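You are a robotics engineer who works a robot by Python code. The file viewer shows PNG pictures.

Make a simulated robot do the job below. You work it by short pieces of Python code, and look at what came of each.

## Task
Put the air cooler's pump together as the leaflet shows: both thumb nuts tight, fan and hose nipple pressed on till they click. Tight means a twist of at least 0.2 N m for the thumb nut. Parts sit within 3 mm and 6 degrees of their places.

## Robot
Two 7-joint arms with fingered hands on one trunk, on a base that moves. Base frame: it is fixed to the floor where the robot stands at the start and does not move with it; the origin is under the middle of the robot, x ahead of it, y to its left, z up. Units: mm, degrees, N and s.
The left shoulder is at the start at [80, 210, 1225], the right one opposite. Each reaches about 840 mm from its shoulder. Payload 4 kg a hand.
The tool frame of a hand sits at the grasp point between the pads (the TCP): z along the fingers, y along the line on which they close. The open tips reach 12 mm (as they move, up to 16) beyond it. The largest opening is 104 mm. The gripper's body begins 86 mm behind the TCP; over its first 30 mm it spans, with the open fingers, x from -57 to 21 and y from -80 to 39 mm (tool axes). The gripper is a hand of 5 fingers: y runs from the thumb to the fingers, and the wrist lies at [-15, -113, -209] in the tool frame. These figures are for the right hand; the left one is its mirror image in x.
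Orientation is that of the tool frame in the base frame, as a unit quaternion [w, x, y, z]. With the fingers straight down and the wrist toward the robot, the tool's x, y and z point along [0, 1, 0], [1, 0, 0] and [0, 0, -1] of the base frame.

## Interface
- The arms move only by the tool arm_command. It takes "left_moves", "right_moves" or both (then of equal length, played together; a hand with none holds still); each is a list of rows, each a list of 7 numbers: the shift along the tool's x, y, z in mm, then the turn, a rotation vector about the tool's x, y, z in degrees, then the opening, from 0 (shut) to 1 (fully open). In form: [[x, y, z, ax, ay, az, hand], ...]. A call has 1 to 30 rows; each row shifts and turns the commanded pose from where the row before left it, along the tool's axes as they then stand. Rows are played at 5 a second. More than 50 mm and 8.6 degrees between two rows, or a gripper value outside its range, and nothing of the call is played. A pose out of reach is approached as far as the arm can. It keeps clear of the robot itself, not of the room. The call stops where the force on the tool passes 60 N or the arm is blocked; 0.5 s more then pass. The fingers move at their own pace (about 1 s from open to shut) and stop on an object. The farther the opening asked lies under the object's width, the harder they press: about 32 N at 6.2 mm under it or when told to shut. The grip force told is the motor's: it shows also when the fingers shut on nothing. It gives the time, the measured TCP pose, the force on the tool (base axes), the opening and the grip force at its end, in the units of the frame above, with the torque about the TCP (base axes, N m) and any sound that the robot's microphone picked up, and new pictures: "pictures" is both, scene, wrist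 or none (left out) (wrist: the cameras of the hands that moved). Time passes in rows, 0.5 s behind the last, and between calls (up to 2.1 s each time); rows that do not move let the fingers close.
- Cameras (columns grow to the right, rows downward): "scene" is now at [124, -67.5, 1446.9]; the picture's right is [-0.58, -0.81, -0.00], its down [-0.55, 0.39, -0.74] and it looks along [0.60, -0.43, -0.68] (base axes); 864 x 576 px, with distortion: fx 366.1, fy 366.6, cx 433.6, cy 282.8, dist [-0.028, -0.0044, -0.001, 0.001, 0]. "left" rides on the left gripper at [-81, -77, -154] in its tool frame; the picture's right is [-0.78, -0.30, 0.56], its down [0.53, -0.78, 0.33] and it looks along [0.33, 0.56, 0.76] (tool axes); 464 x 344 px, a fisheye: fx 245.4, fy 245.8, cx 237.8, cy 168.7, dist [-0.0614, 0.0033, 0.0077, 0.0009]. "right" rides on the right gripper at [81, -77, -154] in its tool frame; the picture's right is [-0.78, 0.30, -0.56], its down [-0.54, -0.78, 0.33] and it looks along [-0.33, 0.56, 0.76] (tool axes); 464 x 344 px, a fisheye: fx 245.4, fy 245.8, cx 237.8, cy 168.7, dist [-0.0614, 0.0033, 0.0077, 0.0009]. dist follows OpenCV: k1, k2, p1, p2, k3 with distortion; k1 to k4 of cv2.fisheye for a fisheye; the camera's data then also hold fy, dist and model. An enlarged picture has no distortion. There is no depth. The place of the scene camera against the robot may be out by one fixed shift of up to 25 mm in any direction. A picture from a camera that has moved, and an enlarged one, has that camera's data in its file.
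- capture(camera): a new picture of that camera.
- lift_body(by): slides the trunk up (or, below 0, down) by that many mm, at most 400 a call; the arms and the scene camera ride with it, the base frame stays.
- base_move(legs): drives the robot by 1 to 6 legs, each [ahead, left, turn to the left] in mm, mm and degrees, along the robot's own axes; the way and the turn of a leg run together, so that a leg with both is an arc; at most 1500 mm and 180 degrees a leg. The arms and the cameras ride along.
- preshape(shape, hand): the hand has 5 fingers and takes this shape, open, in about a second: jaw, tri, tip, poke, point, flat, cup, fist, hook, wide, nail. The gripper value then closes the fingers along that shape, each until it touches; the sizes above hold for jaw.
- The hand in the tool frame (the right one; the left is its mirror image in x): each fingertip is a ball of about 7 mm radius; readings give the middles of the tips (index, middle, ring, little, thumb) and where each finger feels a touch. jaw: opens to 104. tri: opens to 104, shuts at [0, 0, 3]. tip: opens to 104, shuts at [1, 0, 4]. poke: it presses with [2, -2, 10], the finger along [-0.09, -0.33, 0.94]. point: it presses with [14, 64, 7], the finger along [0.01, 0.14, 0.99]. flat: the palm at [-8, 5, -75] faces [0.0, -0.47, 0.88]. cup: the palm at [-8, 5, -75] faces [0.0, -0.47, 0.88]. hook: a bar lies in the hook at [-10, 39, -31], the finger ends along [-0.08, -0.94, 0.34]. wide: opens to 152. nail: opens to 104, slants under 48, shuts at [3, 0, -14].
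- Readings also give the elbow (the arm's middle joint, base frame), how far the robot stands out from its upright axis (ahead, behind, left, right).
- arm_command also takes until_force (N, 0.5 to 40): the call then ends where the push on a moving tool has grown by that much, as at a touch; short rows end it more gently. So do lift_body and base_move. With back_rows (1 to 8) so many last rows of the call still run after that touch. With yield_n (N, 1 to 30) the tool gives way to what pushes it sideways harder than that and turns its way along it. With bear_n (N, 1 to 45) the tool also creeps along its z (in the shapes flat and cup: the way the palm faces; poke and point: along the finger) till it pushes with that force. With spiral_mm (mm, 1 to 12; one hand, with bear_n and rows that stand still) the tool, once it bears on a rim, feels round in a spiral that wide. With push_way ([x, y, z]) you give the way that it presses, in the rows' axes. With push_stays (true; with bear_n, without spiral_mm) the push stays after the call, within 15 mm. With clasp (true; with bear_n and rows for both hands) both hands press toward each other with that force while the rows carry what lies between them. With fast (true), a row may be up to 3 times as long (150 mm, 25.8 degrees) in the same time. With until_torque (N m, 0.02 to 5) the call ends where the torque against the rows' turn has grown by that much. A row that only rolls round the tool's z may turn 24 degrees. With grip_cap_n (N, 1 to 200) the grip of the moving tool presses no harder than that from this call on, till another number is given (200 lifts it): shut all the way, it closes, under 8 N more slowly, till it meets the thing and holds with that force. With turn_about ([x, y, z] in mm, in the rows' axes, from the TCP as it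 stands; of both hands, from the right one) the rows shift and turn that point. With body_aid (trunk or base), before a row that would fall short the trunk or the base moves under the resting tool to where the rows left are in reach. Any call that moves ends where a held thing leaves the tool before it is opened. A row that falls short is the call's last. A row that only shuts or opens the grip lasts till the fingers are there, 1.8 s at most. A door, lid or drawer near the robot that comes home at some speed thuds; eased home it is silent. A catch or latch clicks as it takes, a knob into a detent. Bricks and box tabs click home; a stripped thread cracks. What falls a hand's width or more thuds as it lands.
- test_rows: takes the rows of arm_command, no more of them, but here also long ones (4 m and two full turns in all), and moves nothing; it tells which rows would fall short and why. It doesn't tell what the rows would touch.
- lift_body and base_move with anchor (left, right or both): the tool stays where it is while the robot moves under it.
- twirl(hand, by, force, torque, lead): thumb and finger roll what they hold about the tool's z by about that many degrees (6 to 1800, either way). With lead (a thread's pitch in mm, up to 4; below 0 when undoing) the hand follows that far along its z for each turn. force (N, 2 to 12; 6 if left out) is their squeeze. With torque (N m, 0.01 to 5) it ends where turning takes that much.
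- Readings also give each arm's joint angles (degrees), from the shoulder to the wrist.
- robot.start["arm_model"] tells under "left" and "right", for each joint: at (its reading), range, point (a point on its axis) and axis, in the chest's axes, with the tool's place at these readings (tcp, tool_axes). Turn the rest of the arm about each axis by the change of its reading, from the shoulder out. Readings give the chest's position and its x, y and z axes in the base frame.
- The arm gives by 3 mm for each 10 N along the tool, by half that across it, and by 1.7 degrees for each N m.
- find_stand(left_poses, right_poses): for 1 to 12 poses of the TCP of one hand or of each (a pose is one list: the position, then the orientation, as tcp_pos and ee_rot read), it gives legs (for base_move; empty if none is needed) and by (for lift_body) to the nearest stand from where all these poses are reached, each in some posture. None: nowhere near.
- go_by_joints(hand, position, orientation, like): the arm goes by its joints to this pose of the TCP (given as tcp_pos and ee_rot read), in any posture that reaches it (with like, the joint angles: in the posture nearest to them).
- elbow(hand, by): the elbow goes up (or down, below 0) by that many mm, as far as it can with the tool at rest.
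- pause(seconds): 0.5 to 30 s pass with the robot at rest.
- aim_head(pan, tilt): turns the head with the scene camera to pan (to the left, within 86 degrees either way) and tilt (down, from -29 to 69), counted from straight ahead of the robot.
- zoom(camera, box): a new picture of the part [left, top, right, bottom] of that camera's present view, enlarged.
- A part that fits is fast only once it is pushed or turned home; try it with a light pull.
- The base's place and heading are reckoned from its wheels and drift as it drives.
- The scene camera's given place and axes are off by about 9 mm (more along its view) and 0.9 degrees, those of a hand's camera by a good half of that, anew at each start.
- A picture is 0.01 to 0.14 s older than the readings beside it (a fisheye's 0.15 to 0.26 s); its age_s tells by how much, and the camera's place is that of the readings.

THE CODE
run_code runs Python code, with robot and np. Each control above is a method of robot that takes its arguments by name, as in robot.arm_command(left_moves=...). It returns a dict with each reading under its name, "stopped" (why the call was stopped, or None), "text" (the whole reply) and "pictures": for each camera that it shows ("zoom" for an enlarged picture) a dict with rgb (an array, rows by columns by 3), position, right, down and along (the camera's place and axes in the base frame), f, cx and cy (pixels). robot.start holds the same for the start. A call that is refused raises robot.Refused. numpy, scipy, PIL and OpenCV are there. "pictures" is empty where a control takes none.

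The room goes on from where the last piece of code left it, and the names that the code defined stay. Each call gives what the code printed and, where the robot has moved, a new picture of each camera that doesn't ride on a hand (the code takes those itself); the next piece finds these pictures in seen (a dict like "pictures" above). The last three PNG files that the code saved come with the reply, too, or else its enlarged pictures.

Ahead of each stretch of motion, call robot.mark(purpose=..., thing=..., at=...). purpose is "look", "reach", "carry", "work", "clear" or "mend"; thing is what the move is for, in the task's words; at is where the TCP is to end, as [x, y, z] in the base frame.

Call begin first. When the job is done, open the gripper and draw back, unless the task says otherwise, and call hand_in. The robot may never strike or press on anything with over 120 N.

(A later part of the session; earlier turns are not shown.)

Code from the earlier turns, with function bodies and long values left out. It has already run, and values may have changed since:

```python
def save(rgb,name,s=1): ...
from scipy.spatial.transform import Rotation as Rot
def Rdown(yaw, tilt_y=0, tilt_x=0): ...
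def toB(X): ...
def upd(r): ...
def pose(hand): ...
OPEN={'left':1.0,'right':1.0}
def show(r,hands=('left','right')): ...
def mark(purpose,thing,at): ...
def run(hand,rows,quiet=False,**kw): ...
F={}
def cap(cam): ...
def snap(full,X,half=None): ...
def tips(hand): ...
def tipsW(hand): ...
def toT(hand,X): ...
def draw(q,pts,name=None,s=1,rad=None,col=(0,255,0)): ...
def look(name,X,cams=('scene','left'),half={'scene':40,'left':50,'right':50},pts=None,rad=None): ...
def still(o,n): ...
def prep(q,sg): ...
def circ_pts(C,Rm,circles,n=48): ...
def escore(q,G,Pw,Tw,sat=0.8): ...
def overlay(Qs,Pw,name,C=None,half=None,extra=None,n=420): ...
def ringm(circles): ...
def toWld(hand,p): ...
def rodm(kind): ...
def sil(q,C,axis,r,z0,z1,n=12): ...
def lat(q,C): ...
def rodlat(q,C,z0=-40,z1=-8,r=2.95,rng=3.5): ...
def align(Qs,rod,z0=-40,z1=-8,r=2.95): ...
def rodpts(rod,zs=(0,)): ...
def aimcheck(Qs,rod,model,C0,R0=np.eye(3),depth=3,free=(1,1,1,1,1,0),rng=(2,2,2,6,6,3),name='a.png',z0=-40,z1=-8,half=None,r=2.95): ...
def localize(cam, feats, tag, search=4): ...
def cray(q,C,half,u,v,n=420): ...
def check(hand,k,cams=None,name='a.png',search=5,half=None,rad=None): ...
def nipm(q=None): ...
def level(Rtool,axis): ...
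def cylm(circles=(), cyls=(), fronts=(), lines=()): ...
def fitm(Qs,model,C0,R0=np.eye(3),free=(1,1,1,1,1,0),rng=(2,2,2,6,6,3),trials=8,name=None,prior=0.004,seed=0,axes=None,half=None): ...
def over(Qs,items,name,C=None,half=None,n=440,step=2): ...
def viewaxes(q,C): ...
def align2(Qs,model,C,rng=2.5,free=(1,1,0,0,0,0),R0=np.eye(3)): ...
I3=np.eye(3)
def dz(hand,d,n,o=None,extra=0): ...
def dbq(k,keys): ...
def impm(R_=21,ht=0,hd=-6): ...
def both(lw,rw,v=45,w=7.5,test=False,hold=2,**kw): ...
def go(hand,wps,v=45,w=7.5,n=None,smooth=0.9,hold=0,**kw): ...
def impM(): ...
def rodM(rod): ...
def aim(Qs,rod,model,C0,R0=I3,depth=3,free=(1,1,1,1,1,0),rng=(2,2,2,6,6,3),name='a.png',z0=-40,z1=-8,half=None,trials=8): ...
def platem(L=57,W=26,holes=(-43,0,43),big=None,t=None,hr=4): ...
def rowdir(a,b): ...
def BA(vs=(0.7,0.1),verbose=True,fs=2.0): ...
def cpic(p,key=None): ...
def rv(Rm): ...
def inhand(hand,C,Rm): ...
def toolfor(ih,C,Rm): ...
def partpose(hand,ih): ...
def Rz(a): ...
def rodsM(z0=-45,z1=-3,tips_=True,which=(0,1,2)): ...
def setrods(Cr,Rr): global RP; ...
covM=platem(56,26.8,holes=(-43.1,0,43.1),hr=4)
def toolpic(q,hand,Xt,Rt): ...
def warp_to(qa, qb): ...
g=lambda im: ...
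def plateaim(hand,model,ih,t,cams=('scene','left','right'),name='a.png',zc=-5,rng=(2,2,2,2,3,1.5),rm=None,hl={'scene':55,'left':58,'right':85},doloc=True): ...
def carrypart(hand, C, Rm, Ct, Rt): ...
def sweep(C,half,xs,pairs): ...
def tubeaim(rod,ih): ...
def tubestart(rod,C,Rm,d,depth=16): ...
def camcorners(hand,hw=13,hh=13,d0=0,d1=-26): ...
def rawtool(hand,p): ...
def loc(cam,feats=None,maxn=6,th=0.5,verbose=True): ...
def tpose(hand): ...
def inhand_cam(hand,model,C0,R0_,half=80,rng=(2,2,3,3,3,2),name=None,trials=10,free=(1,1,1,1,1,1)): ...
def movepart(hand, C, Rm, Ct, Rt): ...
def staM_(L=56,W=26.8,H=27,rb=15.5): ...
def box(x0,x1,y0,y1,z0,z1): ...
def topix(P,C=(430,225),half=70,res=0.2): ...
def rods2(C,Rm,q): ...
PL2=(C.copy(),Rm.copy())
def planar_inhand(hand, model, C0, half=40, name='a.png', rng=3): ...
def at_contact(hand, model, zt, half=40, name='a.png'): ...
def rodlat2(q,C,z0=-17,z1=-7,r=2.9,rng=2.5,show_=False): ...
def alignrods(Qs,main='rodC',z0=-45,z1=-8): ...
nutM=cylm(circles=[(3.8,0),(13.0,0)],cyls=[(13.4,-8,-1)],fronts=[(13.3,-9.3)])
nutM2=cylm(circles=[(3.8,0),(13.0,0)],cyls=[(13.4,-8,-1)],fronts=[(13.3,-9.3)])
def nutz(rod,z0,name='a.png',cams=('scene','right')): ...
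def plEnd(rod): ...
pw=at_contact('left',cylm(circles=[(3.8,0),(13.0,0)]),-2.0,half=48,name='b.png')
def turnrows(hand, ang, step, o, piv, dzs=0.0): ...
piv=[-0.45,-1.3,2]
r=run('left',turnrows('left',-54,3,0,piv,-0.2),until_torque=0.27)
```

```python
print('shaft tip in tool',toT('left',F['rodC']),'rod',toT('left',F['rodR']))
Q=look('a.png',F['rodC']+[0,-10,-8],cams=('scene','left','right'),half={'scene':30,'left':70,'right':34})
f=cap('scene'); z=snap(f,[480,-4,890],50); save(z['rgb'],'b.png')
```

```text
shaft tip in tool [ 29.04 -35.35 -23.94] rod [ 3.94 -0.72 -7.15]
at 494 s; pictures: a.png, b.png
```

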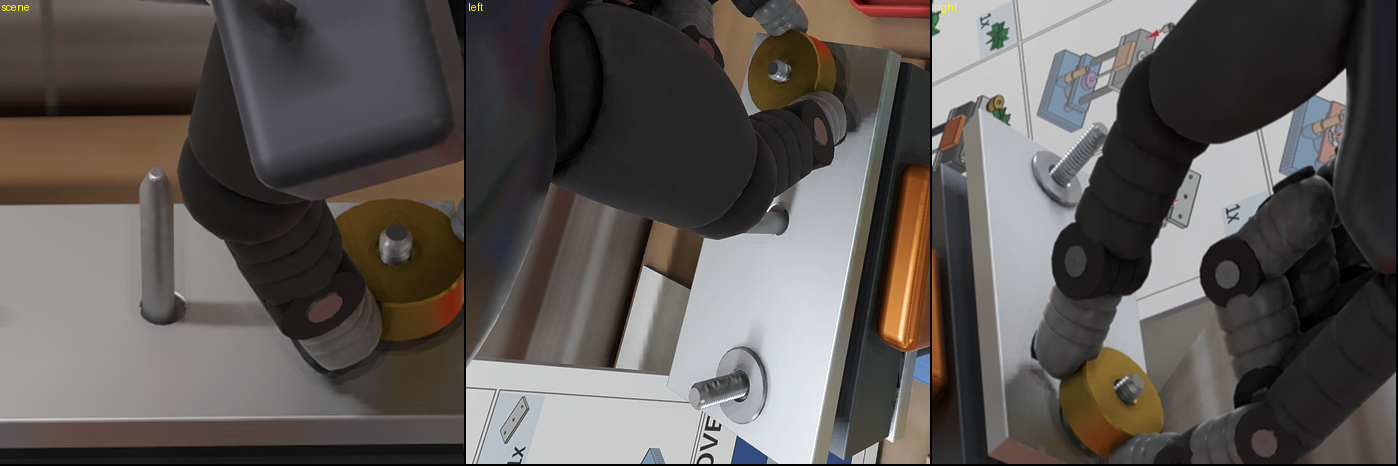

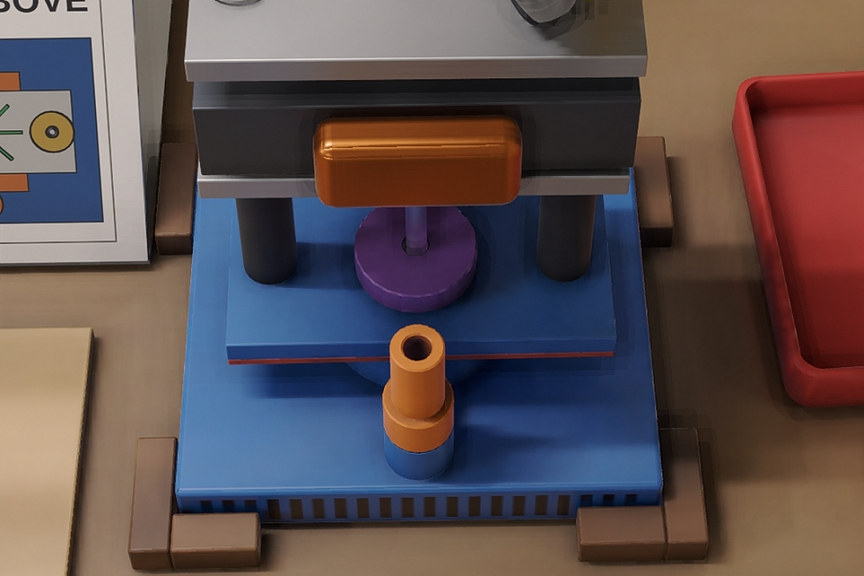

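```python
r=upd(robot.pause(seconds=0.5)); show(r,['left'])
X,R_=pose('left'); mark('clear','thumb nut',X+[0,0,45])
r=run('left',[[0,0,0,0,0,0,0.38]])
Q=look(None,[484,-4.3,1022],cams=('scene','right'),half={'scene':55,'right':52})
C,Rm,sc=fitm({'scene':Q['scene']},covM,PL2[0],PL2[1],free=(1,1,0,0,0,1),rng=(2,2,2,1.5,1.5,2),name='a.png',half=70,trials=10); print(C,rv(Rm@RP.T),sc,PL2[0])
```

```text
left t 494.1 X [ 481.5   -50.46 1036.4 ] yaw -53.8 z [ 0.02 -0.02 -1.  ] F [-4.54 -0.3  -0.1 ] M [ 0.   -0.01  0.28] open 19.3 grip 31.6 q [23.4, 82.3, -79.1, 96.1, 71.1, -64.6, 18.8]
  > left_mean force : [-4.51, 1.55, -0.21]
  > left_touch : [[0.1, 13.2, 4.1], None, None, None, [1.3, -13.9, 2.0]]
  > right_mean force : [-0.32, -0.43, 0.6]
left t 496.1 X [ 481.46  -50.37 1036.6 ] yaw -53.8 z [ 0.02 -0.02 -1.  ] F [-0.55 -0.23 -0.1 ] M [-0.01  0.02 -0.04] open 38.4 grip 0.1 q [23.4, 82.3, -79.0, 96.3, 71.1, -64.8, 18.9]
  > left_mean force : [-2.17, 1.45, 0.16]
  > right_mean force : [-0.13, 0.13, 0.0]
  > left joints allow a turn about the tool's z of : [120.0, -180.0]
[ 484.99   -5.15 1022.67] [-0.01 -0.28  0.59] [0.52] [ 484.38   -4.84 1022.67]
at 496 s; pictures: scene, a.png
```

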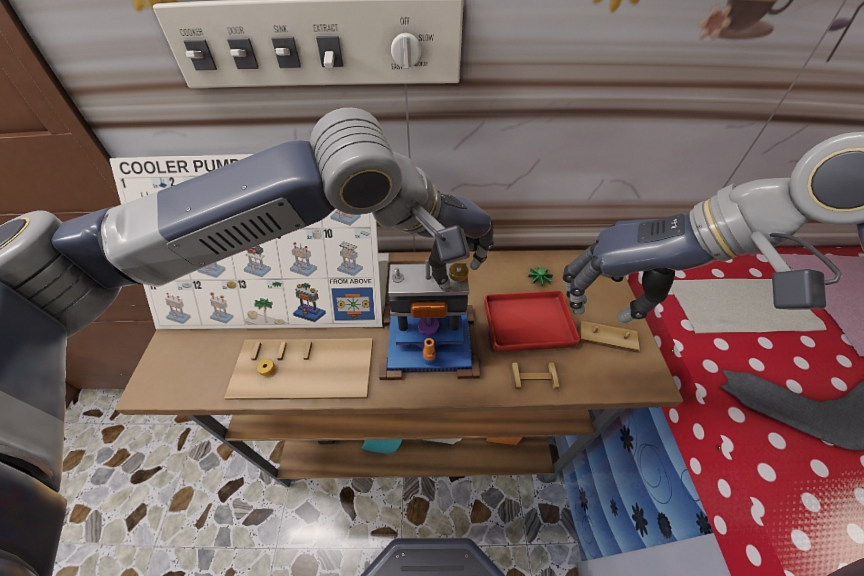

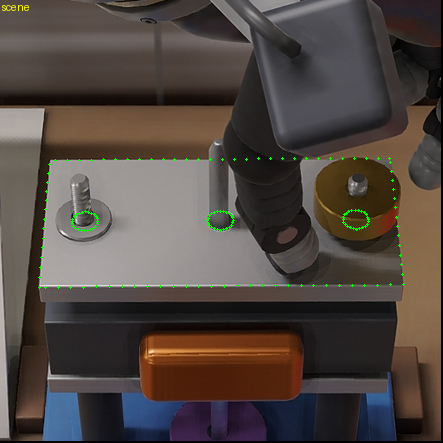

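```python
q=cpic(snap(cap('scene'),F['nutL'],20)); Cn,_,sc=fitm({'scene':q},nutM,np.r_[F['nutL'][:2],869.8],I3,free=(1,1,0,0,0,0),rng=(3,3,1,1,1,1)); print(Cn,sc)
X,R_=pose('left'); RL=Rdown(3,0,-2.5); XL=np.r_[Cn[:2],866.4]-RL@[-0.5,-1.2,3.2]; print(XL)
o=0.38
wp=[(X+[0,0,46],R_,o),(np.r_[462,25,1090],Rdown(-38),o),(np.r_[430,205,1000],Rdown(-6),o),(XL+[0,0,65],RL,o),(XL+[0,0,22],RL,o)]
mark('reach','thumb nut',XL)
go('left',wp,hold=3); print(tips('left'))
STATIC=[]
pw,sc=planar_inhand('left',nutM,Cn,half=45); print(pw,sc,toT('left',Cn))
# the pump again, now that the hand is away
Q=look(None,F['rodC']-[0,0,25],cams=('scene','right'),half={'scene':55,'right':52})
topAll=cylm(lines=[((26.8,-25,0),(26.8,56,0)),((-26.8,-56,0),(-26.8,56,0)),((-26.8,56,0),(26.8,56,0)),((-26.8,-56,0),(10,-56,0)),((-26.8,-56,-8),(-26.8,56,-8))])
C,Rm,sc=fitm({'scene':Q['scene']},topAll,PL2[0],PL2[1],free=(1,1,0,0,0,1),rng=(2,2,2,1.5,1.5,2),trials=10); print('plate',C,rv(Rm@RP.T),sc)
Cr,Rr,sc=fitm({'scene':Q['scene']},rodsM(-16,-2),F['rodC'],RP,free=(1,1,0,0,0,1),rng=(2,2,2,1.5,1.5,2),trials=10); print('rods',Cr,rv(Rr),sc,F['rodC'],rv(RP))
over(Q,[(topAll,C,Rm),(rodsM(-16,-2),Cr,Rr)],'b.png',half=66,n=700)
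```

```text
[426.83 267.21 869.8 ] [0.76]
[427.87 267.77 869.65]
left t 499.4 X [431.7  271.37 894.3 ] yaw 2.7 z [ 0.05  0.   -1.  ] F [ 0.15  0.93 -0.7 ] M [-0.03 -0.01 -0.01] open 38.6 grip 0.1 q [86.2, 63.6, -108.5, 118.7, 29.2, -58.9, 48.8]
  > left_mean force : [0.06, -0.25, -0.22]
  > right_mean force : [-0.32, -0.03, 0.46]
  > left joints allow a turn about the tool's z of : [30.0, -60.0]
[[  0.4  27.4   4.2]
 [  9.   -4.5 -47. ]
 [ 25.7  -6.7 -55.4]
 [ 35.9  -7.8 -62.8]
 [ -0.4 -27.9   2.9]]
[-4.46 -7.69 23.66] [0.64] [-3.96 -6.27 24.21]
plate [ 484.99   -5.39 1022.67] [-0.01 -0.28  0.23] [0.85]
rods [ 484.05   -4.57 1059.45] [0.   0.   0.82] [0.6] [ 483.79   -4.32 1059.45] [0.   0.   0.72]
at 499 s; pictures: scene, a.png, b.png
```

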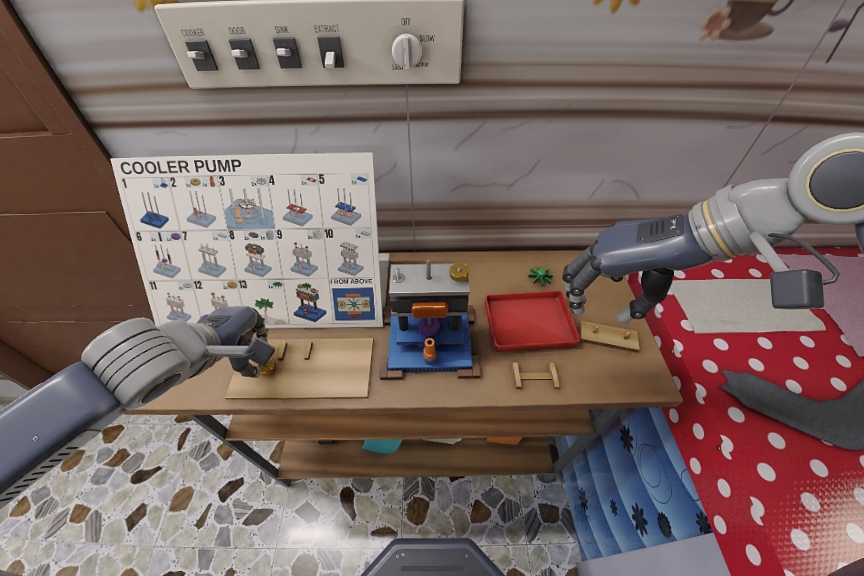

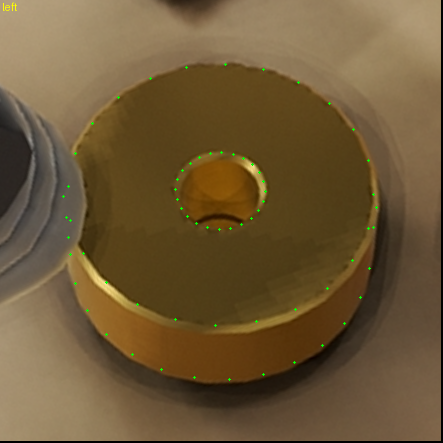

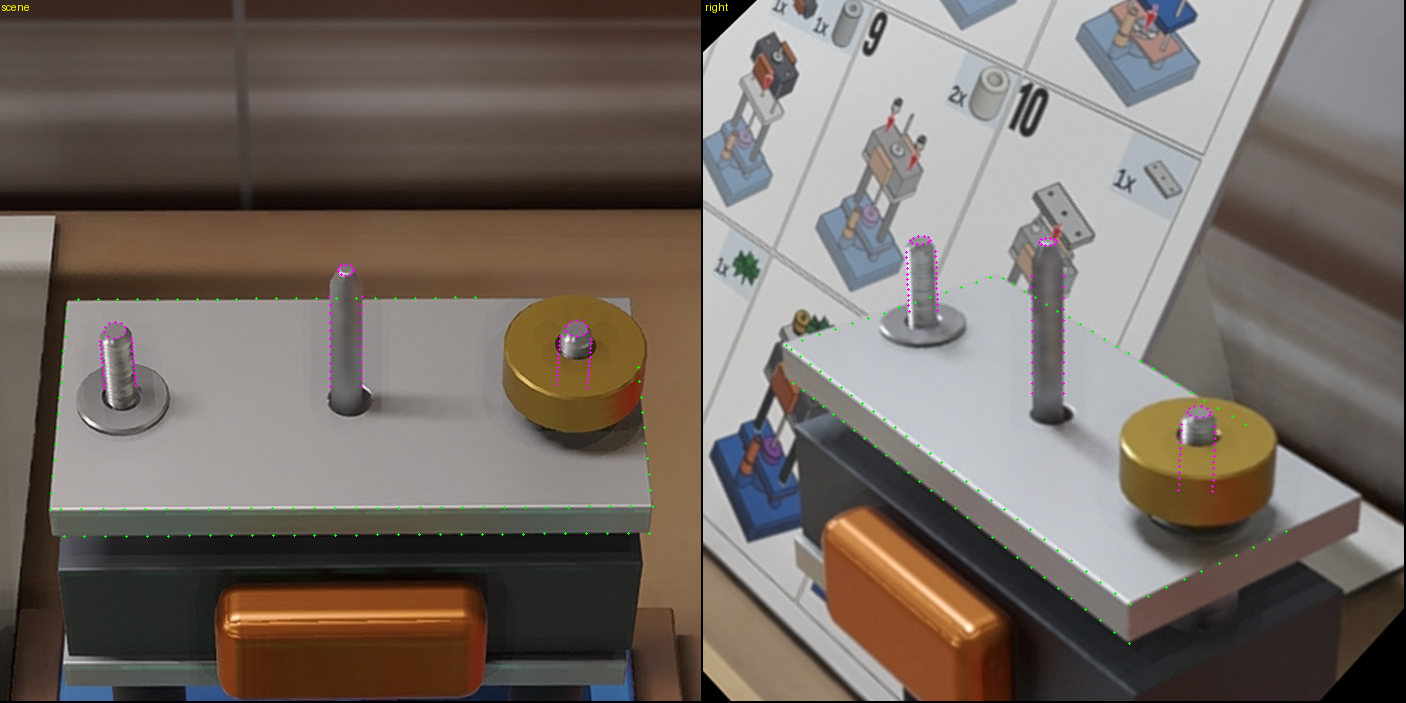

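```python
setrods(Cr,Rr); PL2=(C.copy(),Rm.copy())
r=run('left',[[-2.0,-3.2,3,0,0,0,o],[-1.8,-2.9,4,0,0,0,o],[0,0,7,0,0,0,o],[0,0,6.5,0,0,0,o],[0,0,3.4,0,0,0,o]]); print(tips('left'))
pw,sc=planar_inhand('left',nutM,Cn,half=45); print(pw,sc,toT('left',Cn))
assert abs(pw[0]+0.5)<1.3 and -2<pw[2]<1.2 and abs(pw[1]+1.2)<3,'check'
r=run('left',still(0,2),grip_cap_n=12); print(tips('left'))
assert r['left_gripper_force']>5 and r['left_opening']>15
mark('carry','thumb nut',F['rodL']+[0,0,0])
r=run('left',dz('left',4,1)+dz('left',14,2)+still(0,1)); print(tips('left'))
ih,sc,q2=inhand_cam('left',nutM,toWld('left',[-0.6,-1.3,-0.5]),I3,half=48,rng=(2,2,2,6,6,1),free=(1,1,1,1,1,0),name='a.png'); print(ih[0],ih[1][:,2],pose('left')[1]@ih[1][:,2],sc)
```

```text
left t 500.8 X [428.47 265.65 870.5 ] yaw 2.7 z [ 0.05  0.   -1.  ] F [0.49 0.64 0.9 ] M [-0.    0.03  0.  ] open 38.6 grip 0.1 q [87.7, 60.2, -112.8, 117.3, 24.0, -56.9, 49.5]
  > left_touch : [None, None, None, None, [-3.9, -31.4, 11.8]]
  > left joints allow a turn about the tool's z of : [30.0, -70.0]
[[  0.4  27.4   4.2]
 [  9.   -4.5 -47. ]
 [ 25.7  -6.7 -55.4]
 [ 35.9  -7.8 -62.8]
 [ -0.4 -27.9   2.9]]
[-0.01 -1.2  -0.11] [0.72] [ 1.64 -1.6   0.62]
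left t 502.5 X [428.25 265.67 870.4 ] yaw 2.7 z [ 0.05  0.   -1.  ] F [-0.68 -0.18 -1.2 ] M [ 0.01 -0.01 -0.02] open 20.5 grip 11.7 q [87.8, 60.2, -112.9, 117.3, 23.9, -56.8, 49.5]
  > left_mean force : [-0.17, -0.12, 0.06]
  > left_touch : [[-1.0, 14.5, 3.3], None, None, None, [0.3, -11.9, 3.0]]
  > right_mean force : [0.05, 0.01, -0.01]
  > left joints allow a turn about the tool's z of : [30.0, -70.0]
[[ -1.6  18.2   4.2]
 [  8.9  -4.5 -53.8]
 [ 25.   -7.2 -61.9]
 [ 34.7  -6.7 -67.5]
 [  0.2 -16.7   3.2]]
left t 503.7 X [427.71 266.42 888.7 ] yaw 2.7 z [ 0.05  0.   -1.  ] F [-0.24 -0.21 -0.7 ] M [ 0.   -0.03  0.03] open 20.4 grip 11.9 q [87.3, 62.1, -110.1, 119.3, 27.1, -59.0, 49.0]
  > left_touch : [[-1.1, 14.6, 3.9], None, None, None, [-0.3, -12.0, 2.5]]
  > left joints allow a turn about the tool's z of : [30.0, -60.0]
[[ -1.6  18.2   4.2]
 [  9.2  -3.2 -58.5]
 [ 25.1  -4.7 -64.5]
 [ 37.4  -5.7 -71. ]
 [  0.2 -16.7   3.2]]
[-1.04  0.21 -1.95] [ 0.02  0.06 -1.  ] [0.   0.02 1.  ] [0.67]
at 504 s; pictures: scene, a.png
```

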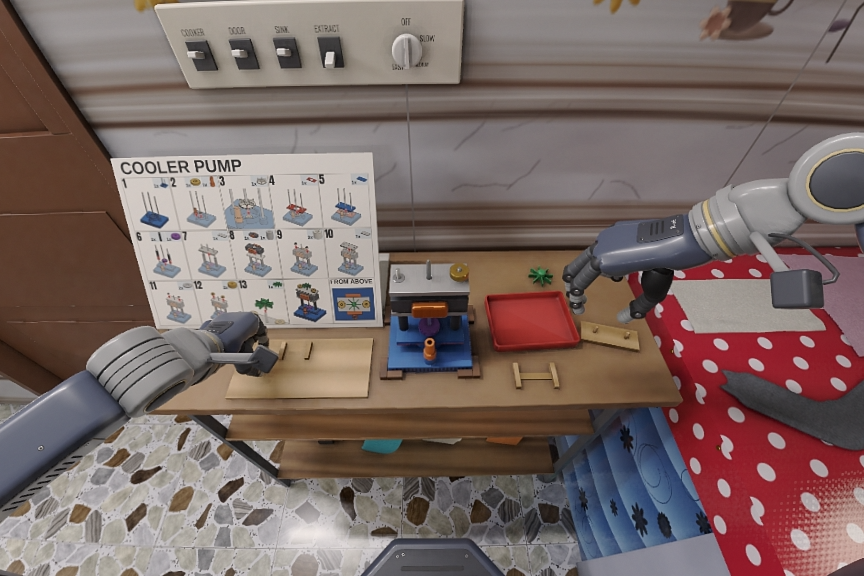

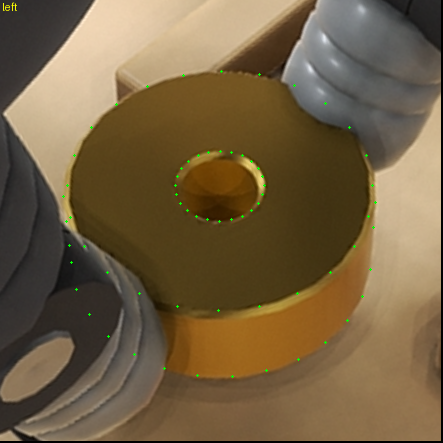

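```python
ihW=np.array([-0.4,1.0,-0.6]); ax=np.array([0.015,0.05,-1])
X,R_=pose('left')
Rh=Rdown(-20); Rh=level(Rh,Rh@ax); Xh=F['rodL']+[0,0,5.0+13.6]-Rh@ihW; print(Xh)
wp=[(X+[3,-30,95],Rdown(-5,0,-2.5),0),(np.r_[458,115,1070],Rh,0),(np.r_[Xh[:2]+[-2,6],1078],Rh,0),(Xh,Rh,0)]
go('left',wp,v=36,hold=6)
C0=toWld('left',ihW)
Q=look(None,C0-[0,0,16],cams=('scene','right'),half={'scene':28,'left':55,'right':27})
C,Rm,d,d2=aim(Q,'rodL',nutM2,C0,depth=13.6,rng=(3,3,3,5,5,1),z0=-17,z1=-10,half=30,trials=14)
```

```text
[ 482.67   39.25 1061.5 ]
left t 507.4 X [ 481.85   40.08 1058.9 ] yaw -19.8 z [ 0.05 -0.01 -1.  ] F [ 0.53  0.55 -1.2 ] M [-0.01 -0.01  0.  ] open 20.4 grip 12.3 q [33.4, 87.9, -79.7, 110.4, 57.9, -78.6, 57.0]
  > left_mean force : [0.04, 0.01, -0.5]
  > left_touch : [[-0.9, 14.7, 4.2], None, None, None, [-0.9, -12.0, 2.8]]
  > right_mean force : [0.23, -0.11, 0.19]
  > left joints allow a turn about the tool's z of : [200.0, -140.0]
  rod in scene 0.55 0.43;  rod in right 1.05 0.71;
   scene shift [-0.56  0.84] lat -1.62 [0.34];   right shift [ 0.64 -0.1 ] lat -0.38 [0.64];
mouth - tip [-0.58  0.99  2.57] by laterals [0.63 1.73] axis [0.01 0.   1.  ] [0.47, 0.56]
at 507 s; pictures: scene, a.png
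```

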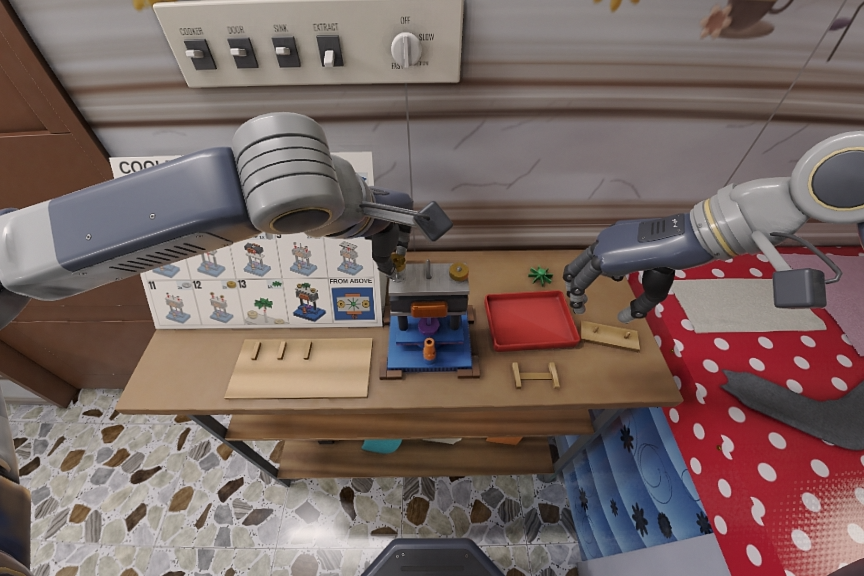

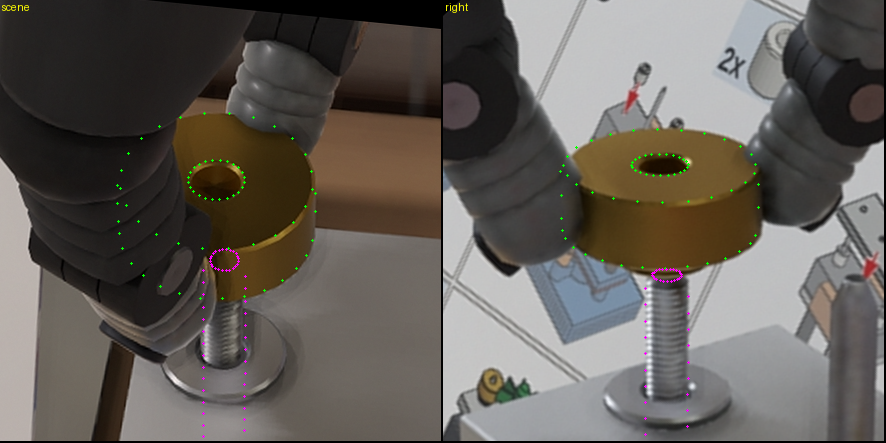

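```python
r=run('left',dz('left',[0.3,-0.8,-1.0],1)+still(0,1)+dz('left',-8,4)+dz('left',-10,4)+still(0,1),until_force=2.5)
C=nutz('rodL',1043.5,'a.png')
```

```text
left t 508.9 X [ 483.89   37.58 1055.7 ] yaw -19.8 z [ 0.05 -0.01 -1.  ] F [-0.04  0.09 -0.4 ] M [0. 0. 0.] open 19.5 grip 11.8 q [33.1, 87.6, -80.0, 110.0, 57.4, -78.5, 57.0]
STOPPED: stopped in row 5 (left hand): the force on the tool changed by as much as was asked; the commanded pose now lies on the row's line, as far along as the tool got
  > left_touch : [[-0.9, 15.5, 3.5], None, None, None, [-0.8, -10.6, 3.1]]
  > left joints allow a turn about the tool's z of : [200.0, -140.0]
  > stopped in row 5 (left hand) : the force on the tool changed by as much as was asked; the commanded pose now lies on the row's line, as far along as the tool got
scene [ 0.01 -0.08] [0.55]; right [ 0.45 -1.21] [0.62]; 
nut [ 484.48   38.39 1047.22] [ 0.03 -0.02  1.  ] [0.19, 0.16]
at 509 s; pictures: scene, a.png
```

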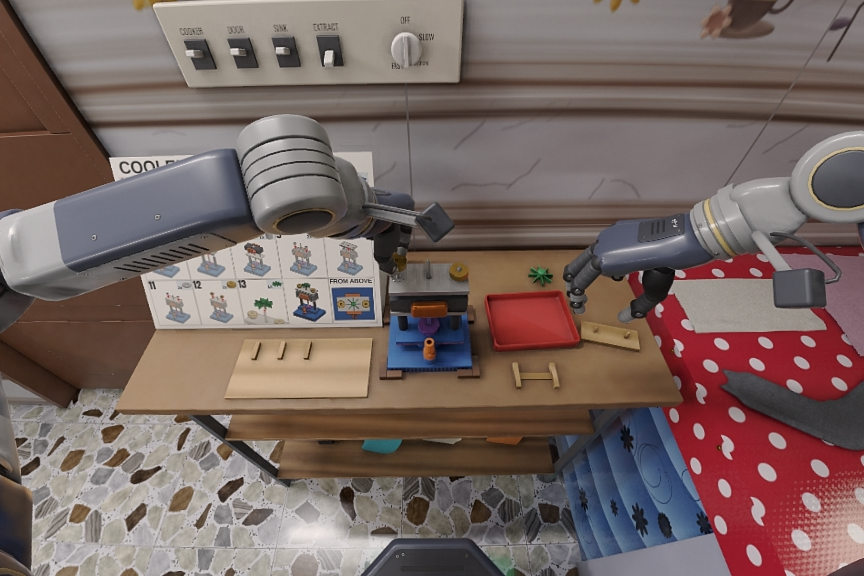

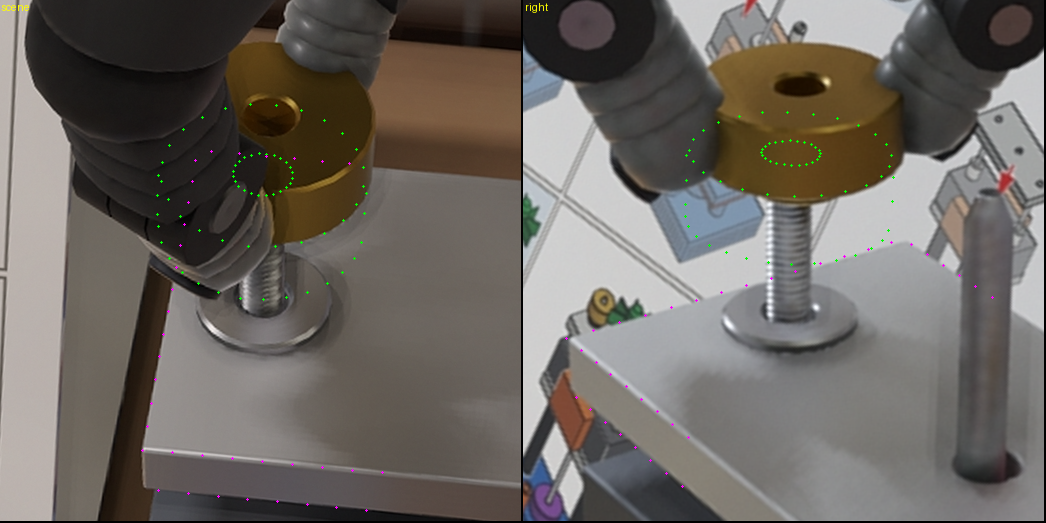

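```python
def aim2(rod,model,C0,depth,ref=None,name='a.png',half=30,rng=(2.5,2.5,2.5,5,5,1),z0=-17,z1=-10,cams=('scene','right'),hl={'scene':28,'left':55,'right':27}):
    Q=look(None,F[rod]-[0,0,2],cams=cams,half=hl); out={}
    for c,q in Q.items():
        A=viewaxes(q,F[rod]); m=ref or plEnd(rod); Ci,_,s0=fitm({c:q},m,PL2[0],PL2[1],free=(1,1,0,0,0,0),rng=(2,2,1,1,1,1),trials=5,axes=A)
        q2=dict(q); q2['position']=q['position']-(Ci-PL2[0]); out[c]=q2; print(c,((Ci-PL2[0])@A)[:2],s0,end='; ')
    print()
    return aim(out,rod,model,C0,depth=depth,rng=rng,z0=z0,z1=z1,half=half,trials=14,name=name)
C,Rm,d,d2=aim2('rodL',nutM2,F['rodL']+[1,-1,13.3],13.6,name='b.png')
r=run('left',dz('left',[-0.35*d[0],-0.35*d[1],1.2],1)+dz('left',[-0.65*d[0],-0.65*d[1],0],1)+still(0,2))
C,Rm,d,d2=aim2('rodL',nutM2,F['rodL']+[0,0,14.3],13.6)
```

```text
scene [ 0.03 -0.05] [0.56]; right [ 0.33 -1.28] [0.61]; 
  rod in scene -0.55 0.34;  rod in right 0.7 0.88;
   scene shift [ 0.63 -0.76] lat 1.72 [0.45];   right shift [-0.05  0.04] lat 1.85 [0.59];
mouth - tip [ 1.7  -0.86 -0.19] by laterals [ 1.2  -1.57] axis [-0.02 -0.01  1.  ] [0.34, 0.59]
left t 509.8 X [ 480.61   38.14 1056.3 ] yaw -19.8 z [ 0.05 -0.01 -1.  ] F [-0.11 -1.02 -0.8 ] M [-0.    0.01  0.  ] open 19.5 grip 12.4 q [33.2, 87.6, -79.9, 110.3, 57.5, -78.7, 57.1]
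  > left_mean force : [0.18, -0.11, -0.58]
  > left_touch : [[-1.6, 15.3, 3.6], None, None, None, [-0.7, -11.0, 3.7]]
  > right_mean force : [0.0, -0.43, -0.34]
  > left joints allow a turn about the tool's z of : [200.0, -130.0]
scene [-0.02 -0.16] [0.57]; right [ 0.25 -1.27] [0.61]; 
  rod in scene -0.5 0.43;  rod in right 0.7 0.83;
   scene shift [ 0.01 -0.11] lat 0.85 [0.43];   right shift [-0.38  0.07] lat 0.91 [0.58];
mouth - tip [ 1.1  -0.69  0.56] by laterals [ 0.6  -0.77] axis [-0.03 -0.01  1.  ] [0.42, 0.55]
at 510 s; pictures: scene, b.png, a.png
```

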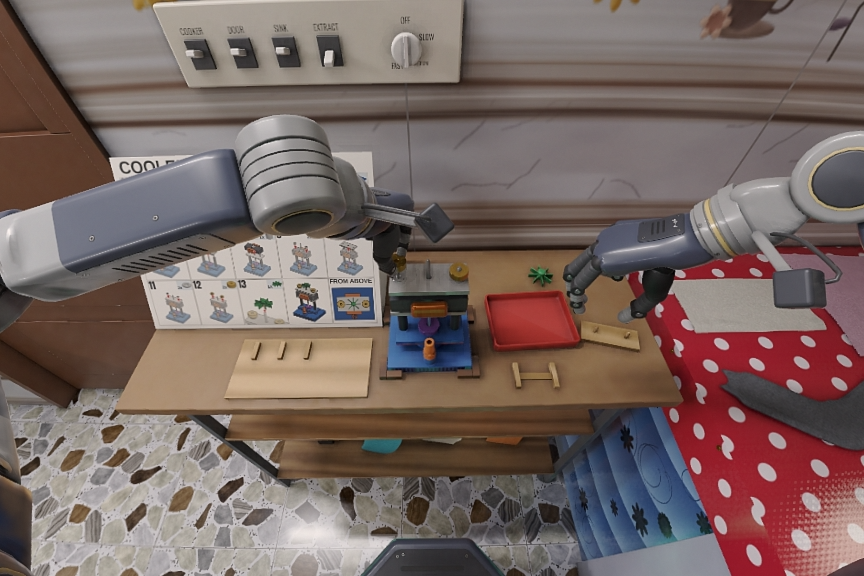

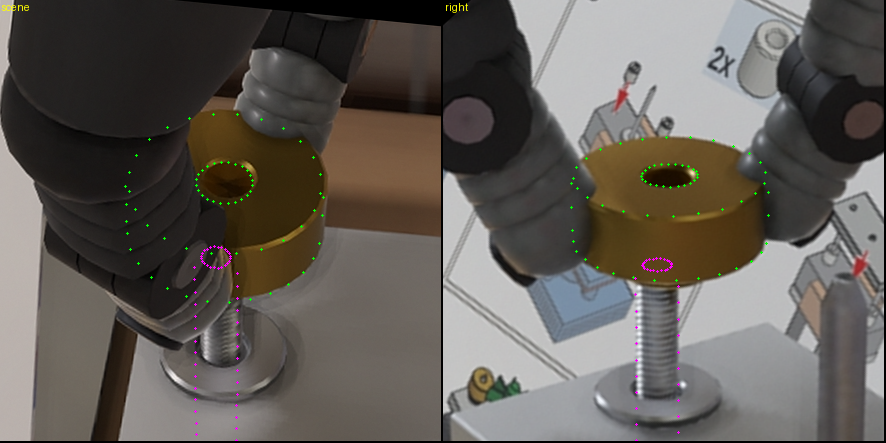

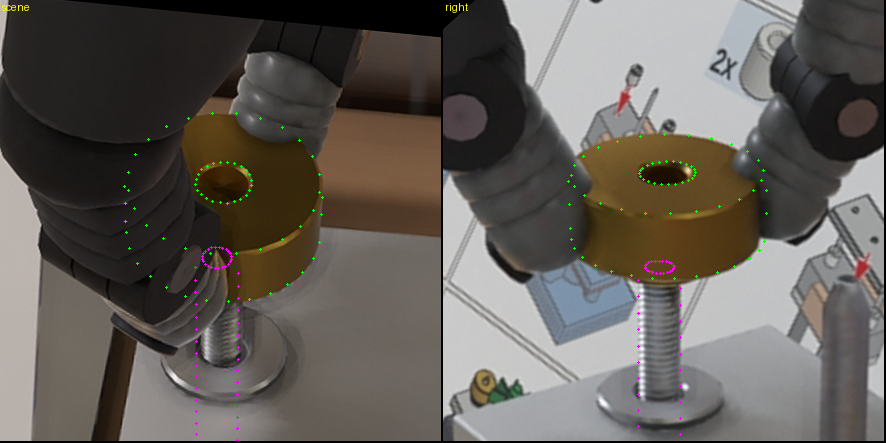

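```python
r=run('left',dz('left',[-1.1,0.35,0],1)+still(0,1)+dz('left',-7,4)+dz('left',-10,4)+still(0,1),until_force=2.5)
C=nutz('rodL',1043.5,'a.png')
```

```text
left t 512.5 X [ 480.76   39.83 1042.7 ] yaw -19.8 z [ 0.05 -0.   -1.  ] F [ 1.49 -1.21 -2.2 ] M [ 0.03 -0.03  0.03] open 17.6 grip 12.0 q [33.8, 85.6, -81.8, 111.0, 55.0, -77.7, 57.5]
STOPPED: stopped in row 11 (left hand): the force on the tool changed by as much as was asked; the commanded pose now lies on the row's line, as far along as the tool got
  > left_touch : [[-2.4, 14.7, 4.3], None, None, None, [0.3, -11.8, 2.7]]
  > left joints allow a turn about the tool's z of : [200.0, -130.0]
  > stopped in row 11 (left hand) : the force on the tool changed by as much as was asked; the commanded pose now lies on the row's line, as far along as the tool got
scene [-0.07 -0.15] [0.49]; right [ 0.87 -1.52] [0.47]; 
nut [ 483.7    38.85 1042.06] [-0. -0.  1.] [0.35, 0.55]
at 512 s; pictures: scene, a.png
```

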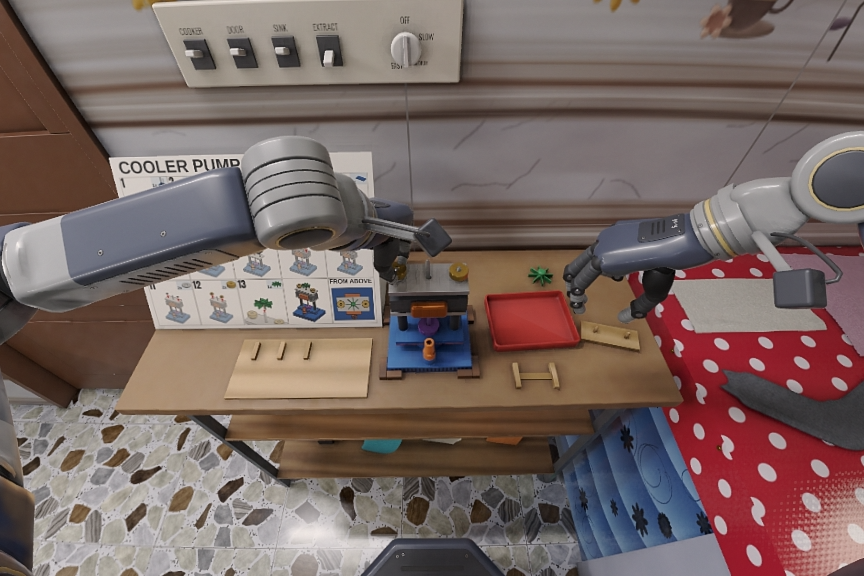

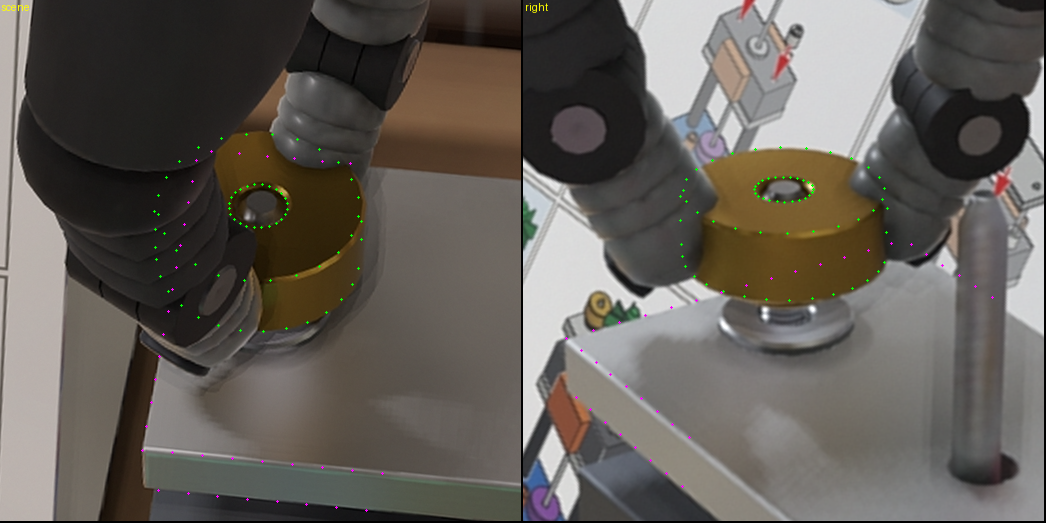

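```python
mark('work','thumb nut',pose('left')[0]-[0,0,4.5])
r=upd(robot.twirl(hand='left',by=800,force=6,torque=0.25,lead=2.0)); OPEN['left']=r['left_opening']/104; show(r,['left']); print(tips('left'))
C=nutz('rodL',1039,'b.png')
pw=at_contact('left',cylm(circles=[(3.8,0),(13.0,0)]),float(pose('left')[0][2]-C[2]),half=48,name='a.png'); print(pw)
```

```text
left t 556.3 X [ 482.38   39.87 1038.3 ] yaw -19.8 z [ 0.05 -0.01 -1.  ] F [-0.35  0.07 -0.1 ] M [-0.02 -0.01 -0.01] open 27.1 grip 0.0 q [33.8, 85.1, -82.2, 111.0, 54.4, -77.4, 57.6]
  > left_touch : [[-0.6, 16.0, 3.3], None, None, None, None]
  > fingers rolled : 797.0
  > strokes : 22
[[ -0.7  21.8   3.5]
 [  8.9  -1.8 -50.7]
 [ 24.9  -6.6 -58.9]
 [ 35.5  -6.7 -65.5]
 [ -0.7 -19.    2.7]]
scene [ 1.5  -0.16] [0.48]; right [ 0.8  -1.36] [0.47]; 
nut [ 484.53   39.97 1038.18] [0.01 0.01 1.  ] [0.42, 0.61]
(array([-0.9 ,  2.34,  0.3 ]), [0.64])
at 556 s; pictures: scene, b.png, a.png
```

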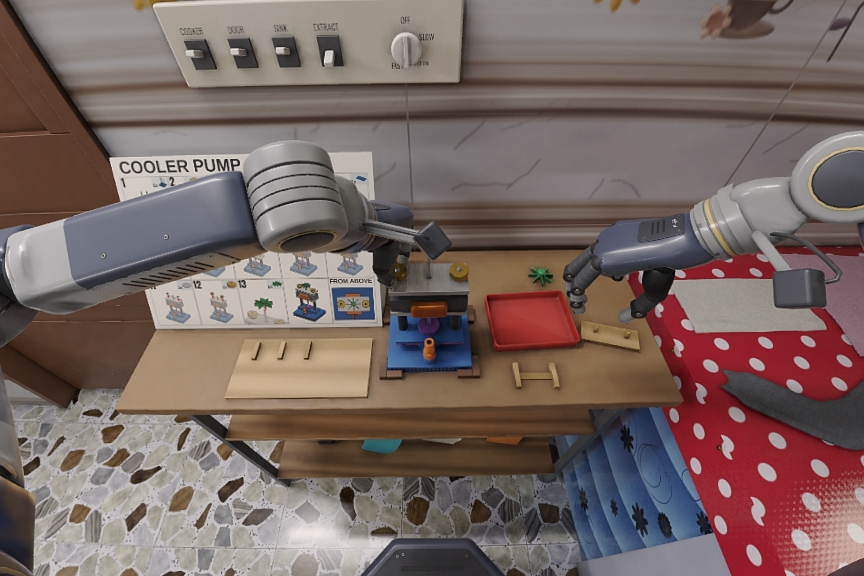

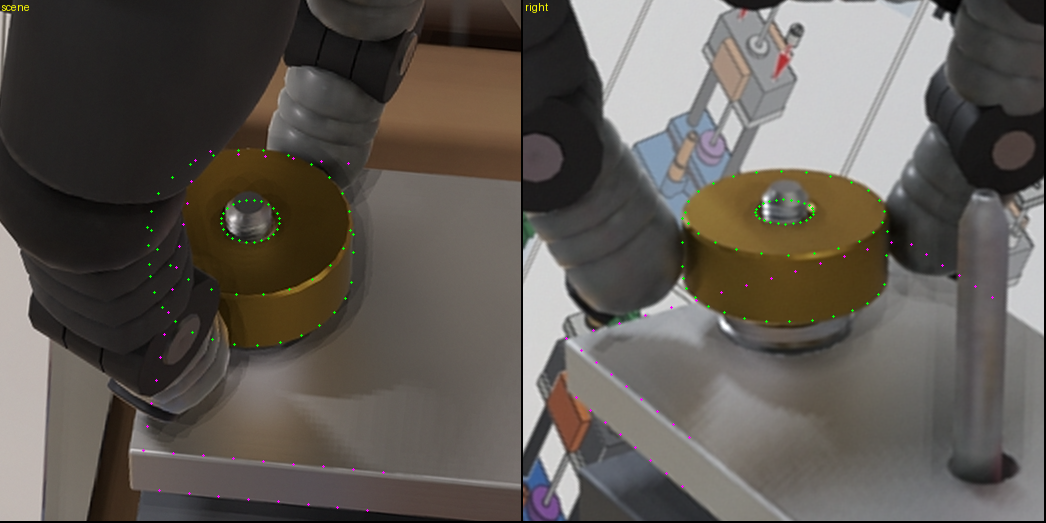

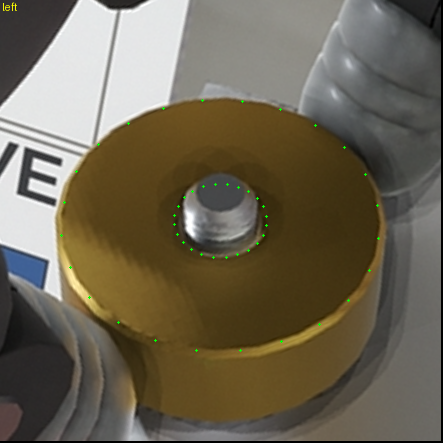

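```python
def stroke(hand,back,fwd,piv,shift=(0,0,0),ut=0.24,step=5):
    rows=[[shift[0]*0.5,shift[1]*0.5,0,0,0,0,0.38]]; run(hand,rows,grip_cap_n=200,quiet=True)
    rows=turnrows(hand,back,14,0.38,piv)
    rows[0][0]+=shift[0]*0.5; rows[0][1]+=shift[1]*0.5; rows[-1][2]+=shift[2]
    run(hand,rows,quiet=True)
    r=run(hand,still(0,2)); 
    t=r.get(hand+'_touch'); c=(np.array(t[0])+np.array(t[4]))/2; print('contact mid',c)
    r=run(hand,turnrows(hand,-fwd,step,0,c,-fwd/360*1.2),until_torque=ut); print(tips(hand))
    return r
r=stroke('left',45,68,[-0.5,0,2],shift=(-0.4,2.0,0.8))
C=nutz('rodL',1038.5,'b.png')
```

```text
left t 560.0 X [ 482.42   36.95 1037.7 ] yaw 25.1 z [ 0.04  0.03 -1.  ] F [-0.05  0.63 -0.2 ] M [-0.02 -0.03 -0.02] open 18.2 grip 31.9 q [14.5, 90.6, -87.2, 101.4, 52.9, -106.5, 105.2]
  > left_mean force : [0.2, 0.06, 0.15]
  > left_touch : [[-1.0, 14.2, 4.4], None, None, None, [-0.2, -12.0, 2.9]]
  > right_mean force : [0.27, 0.03, 0.03]
  > left joints allow a turn about the tool's z of : [240.0, -90.0]
contact mid [-0.6   1.1   3.65]
left t 563.4 X [ 482.91   38.35 1037.6 ] yaw -43.1 z [ 0.04 -0.02 -1.  ] F [-0.9  -1.47  0.3 ] M [-0.04  0.01  0.06] open 17.9 grip 32.3 q [40.6, 88.1, -85.1, 106.6, 72.1, -59.1, 26.6]
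  > left_touch : [[-1.1, 13.8, 4.5], None, None, None, [0.3, -12.0, 2.7]]
  > left joints allow a turn about the tool's z of : [180.0, -160.0]
[[ -0.5  16.9   3.8]
 [  8.1  -1.9 -58.4]
 [ 26.1  -5.4 -66. ]
 [ 37.1  -5.3 -71. ]
 [ -1.6 -17.    1.9]]
scene [-0.44 -0.42] [0.53]; right [ 0.85 -1.27] [0.48]; 
nut [ 483.72   38.19 1038.8 ] [ 0.01 -0.02  1.  ] [0.48, 0.53]
at 563 s; pictures: scene, b.png
```

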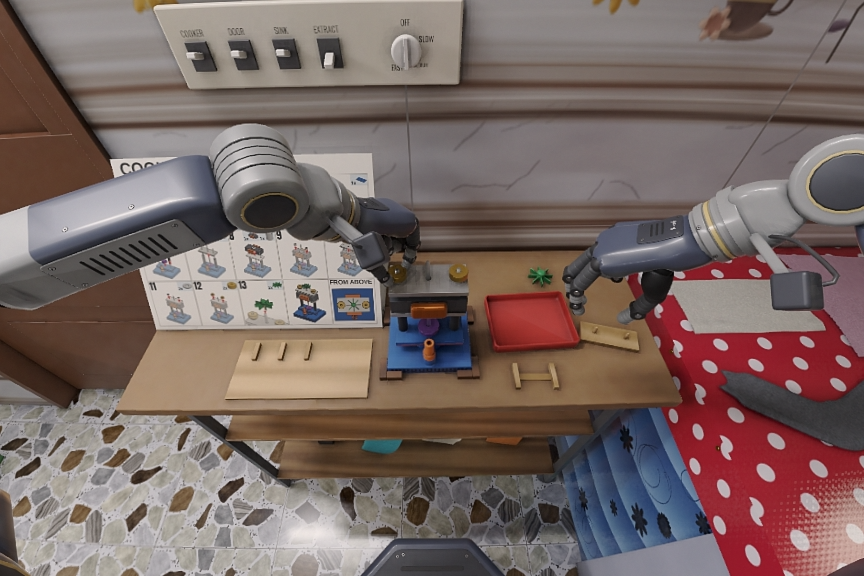

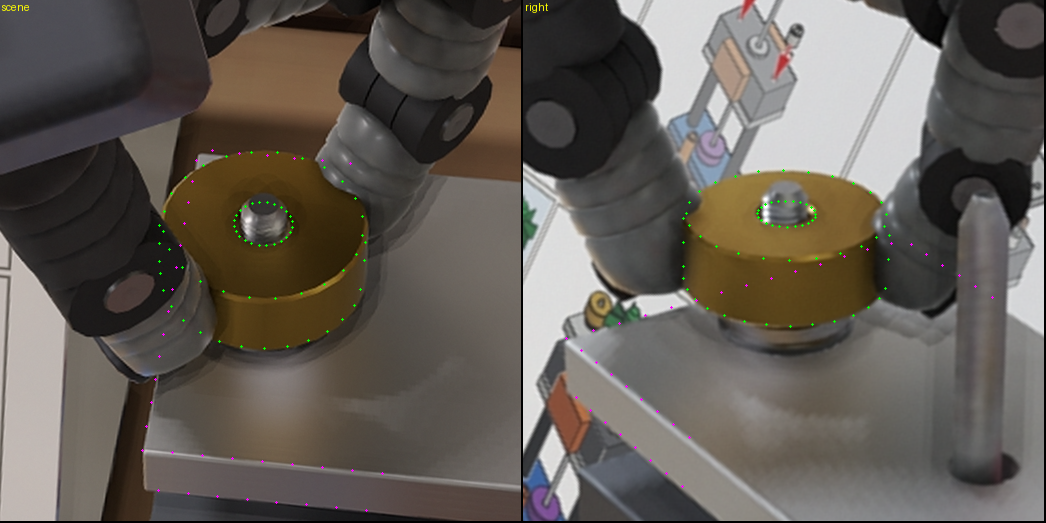

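```python
r=stroke('left',70,72,[-0.5,0.8,3],shift=(0,0.5,0.3),step=4)
```

```text
left t 568.1 X [ 483.41   37.7  1037.2 ] yaw 27.0 z [ 0.04  0.04 -1.  ] F [-0.3  -0.56 -0.2 ] M [-0.    0.01  0.  ] open 18.9 grip 31.6 q [14.0, 96.5, -91.2, 100.4, 59.1, -103.1, 109.1]
  > left_mean force : [-0.33, -0.2, -0.11]
  > left_touch : [[-0.2, 11.9, 2.7], None, None, None, [-0.1, -13.7, 3.0]]
  > right_mean force : [-0.07, -0.07, -0.11]
  > left joints allow a turn about the tool's z of : [240.0, -90.0]
contact mid [-0.15 -0.9   2.85]
left t 572.2 X [ 482.62   37.25 1037.2 ] yaw -44.5 z [ 0.04 -0.03 -1.  ] F [1.25 1.4  0.3 ] M [0.04 0.03 0.03] open 18.8 grip 32.1 q [40.9, 92.8, -87.7, 106.1, 76.5, -54.5, 25.7]
  > left_touch : [[-0.5, 12.8, 2.8], None, None, None, [-0.2, -12.8, 2.9]]
  > left joints allow a turn about the tool's z of : [170.0, -160.0]
[[ -0.1  15.4   3. ]
 [  8.8  -2.  -59.4]
 [ 25.1  -4.2 -64.9]
 [ 36.9  -5.4 -70.2]
 [  0.4 -18.1   1.7]]
at 572 s; pictures: scene
```

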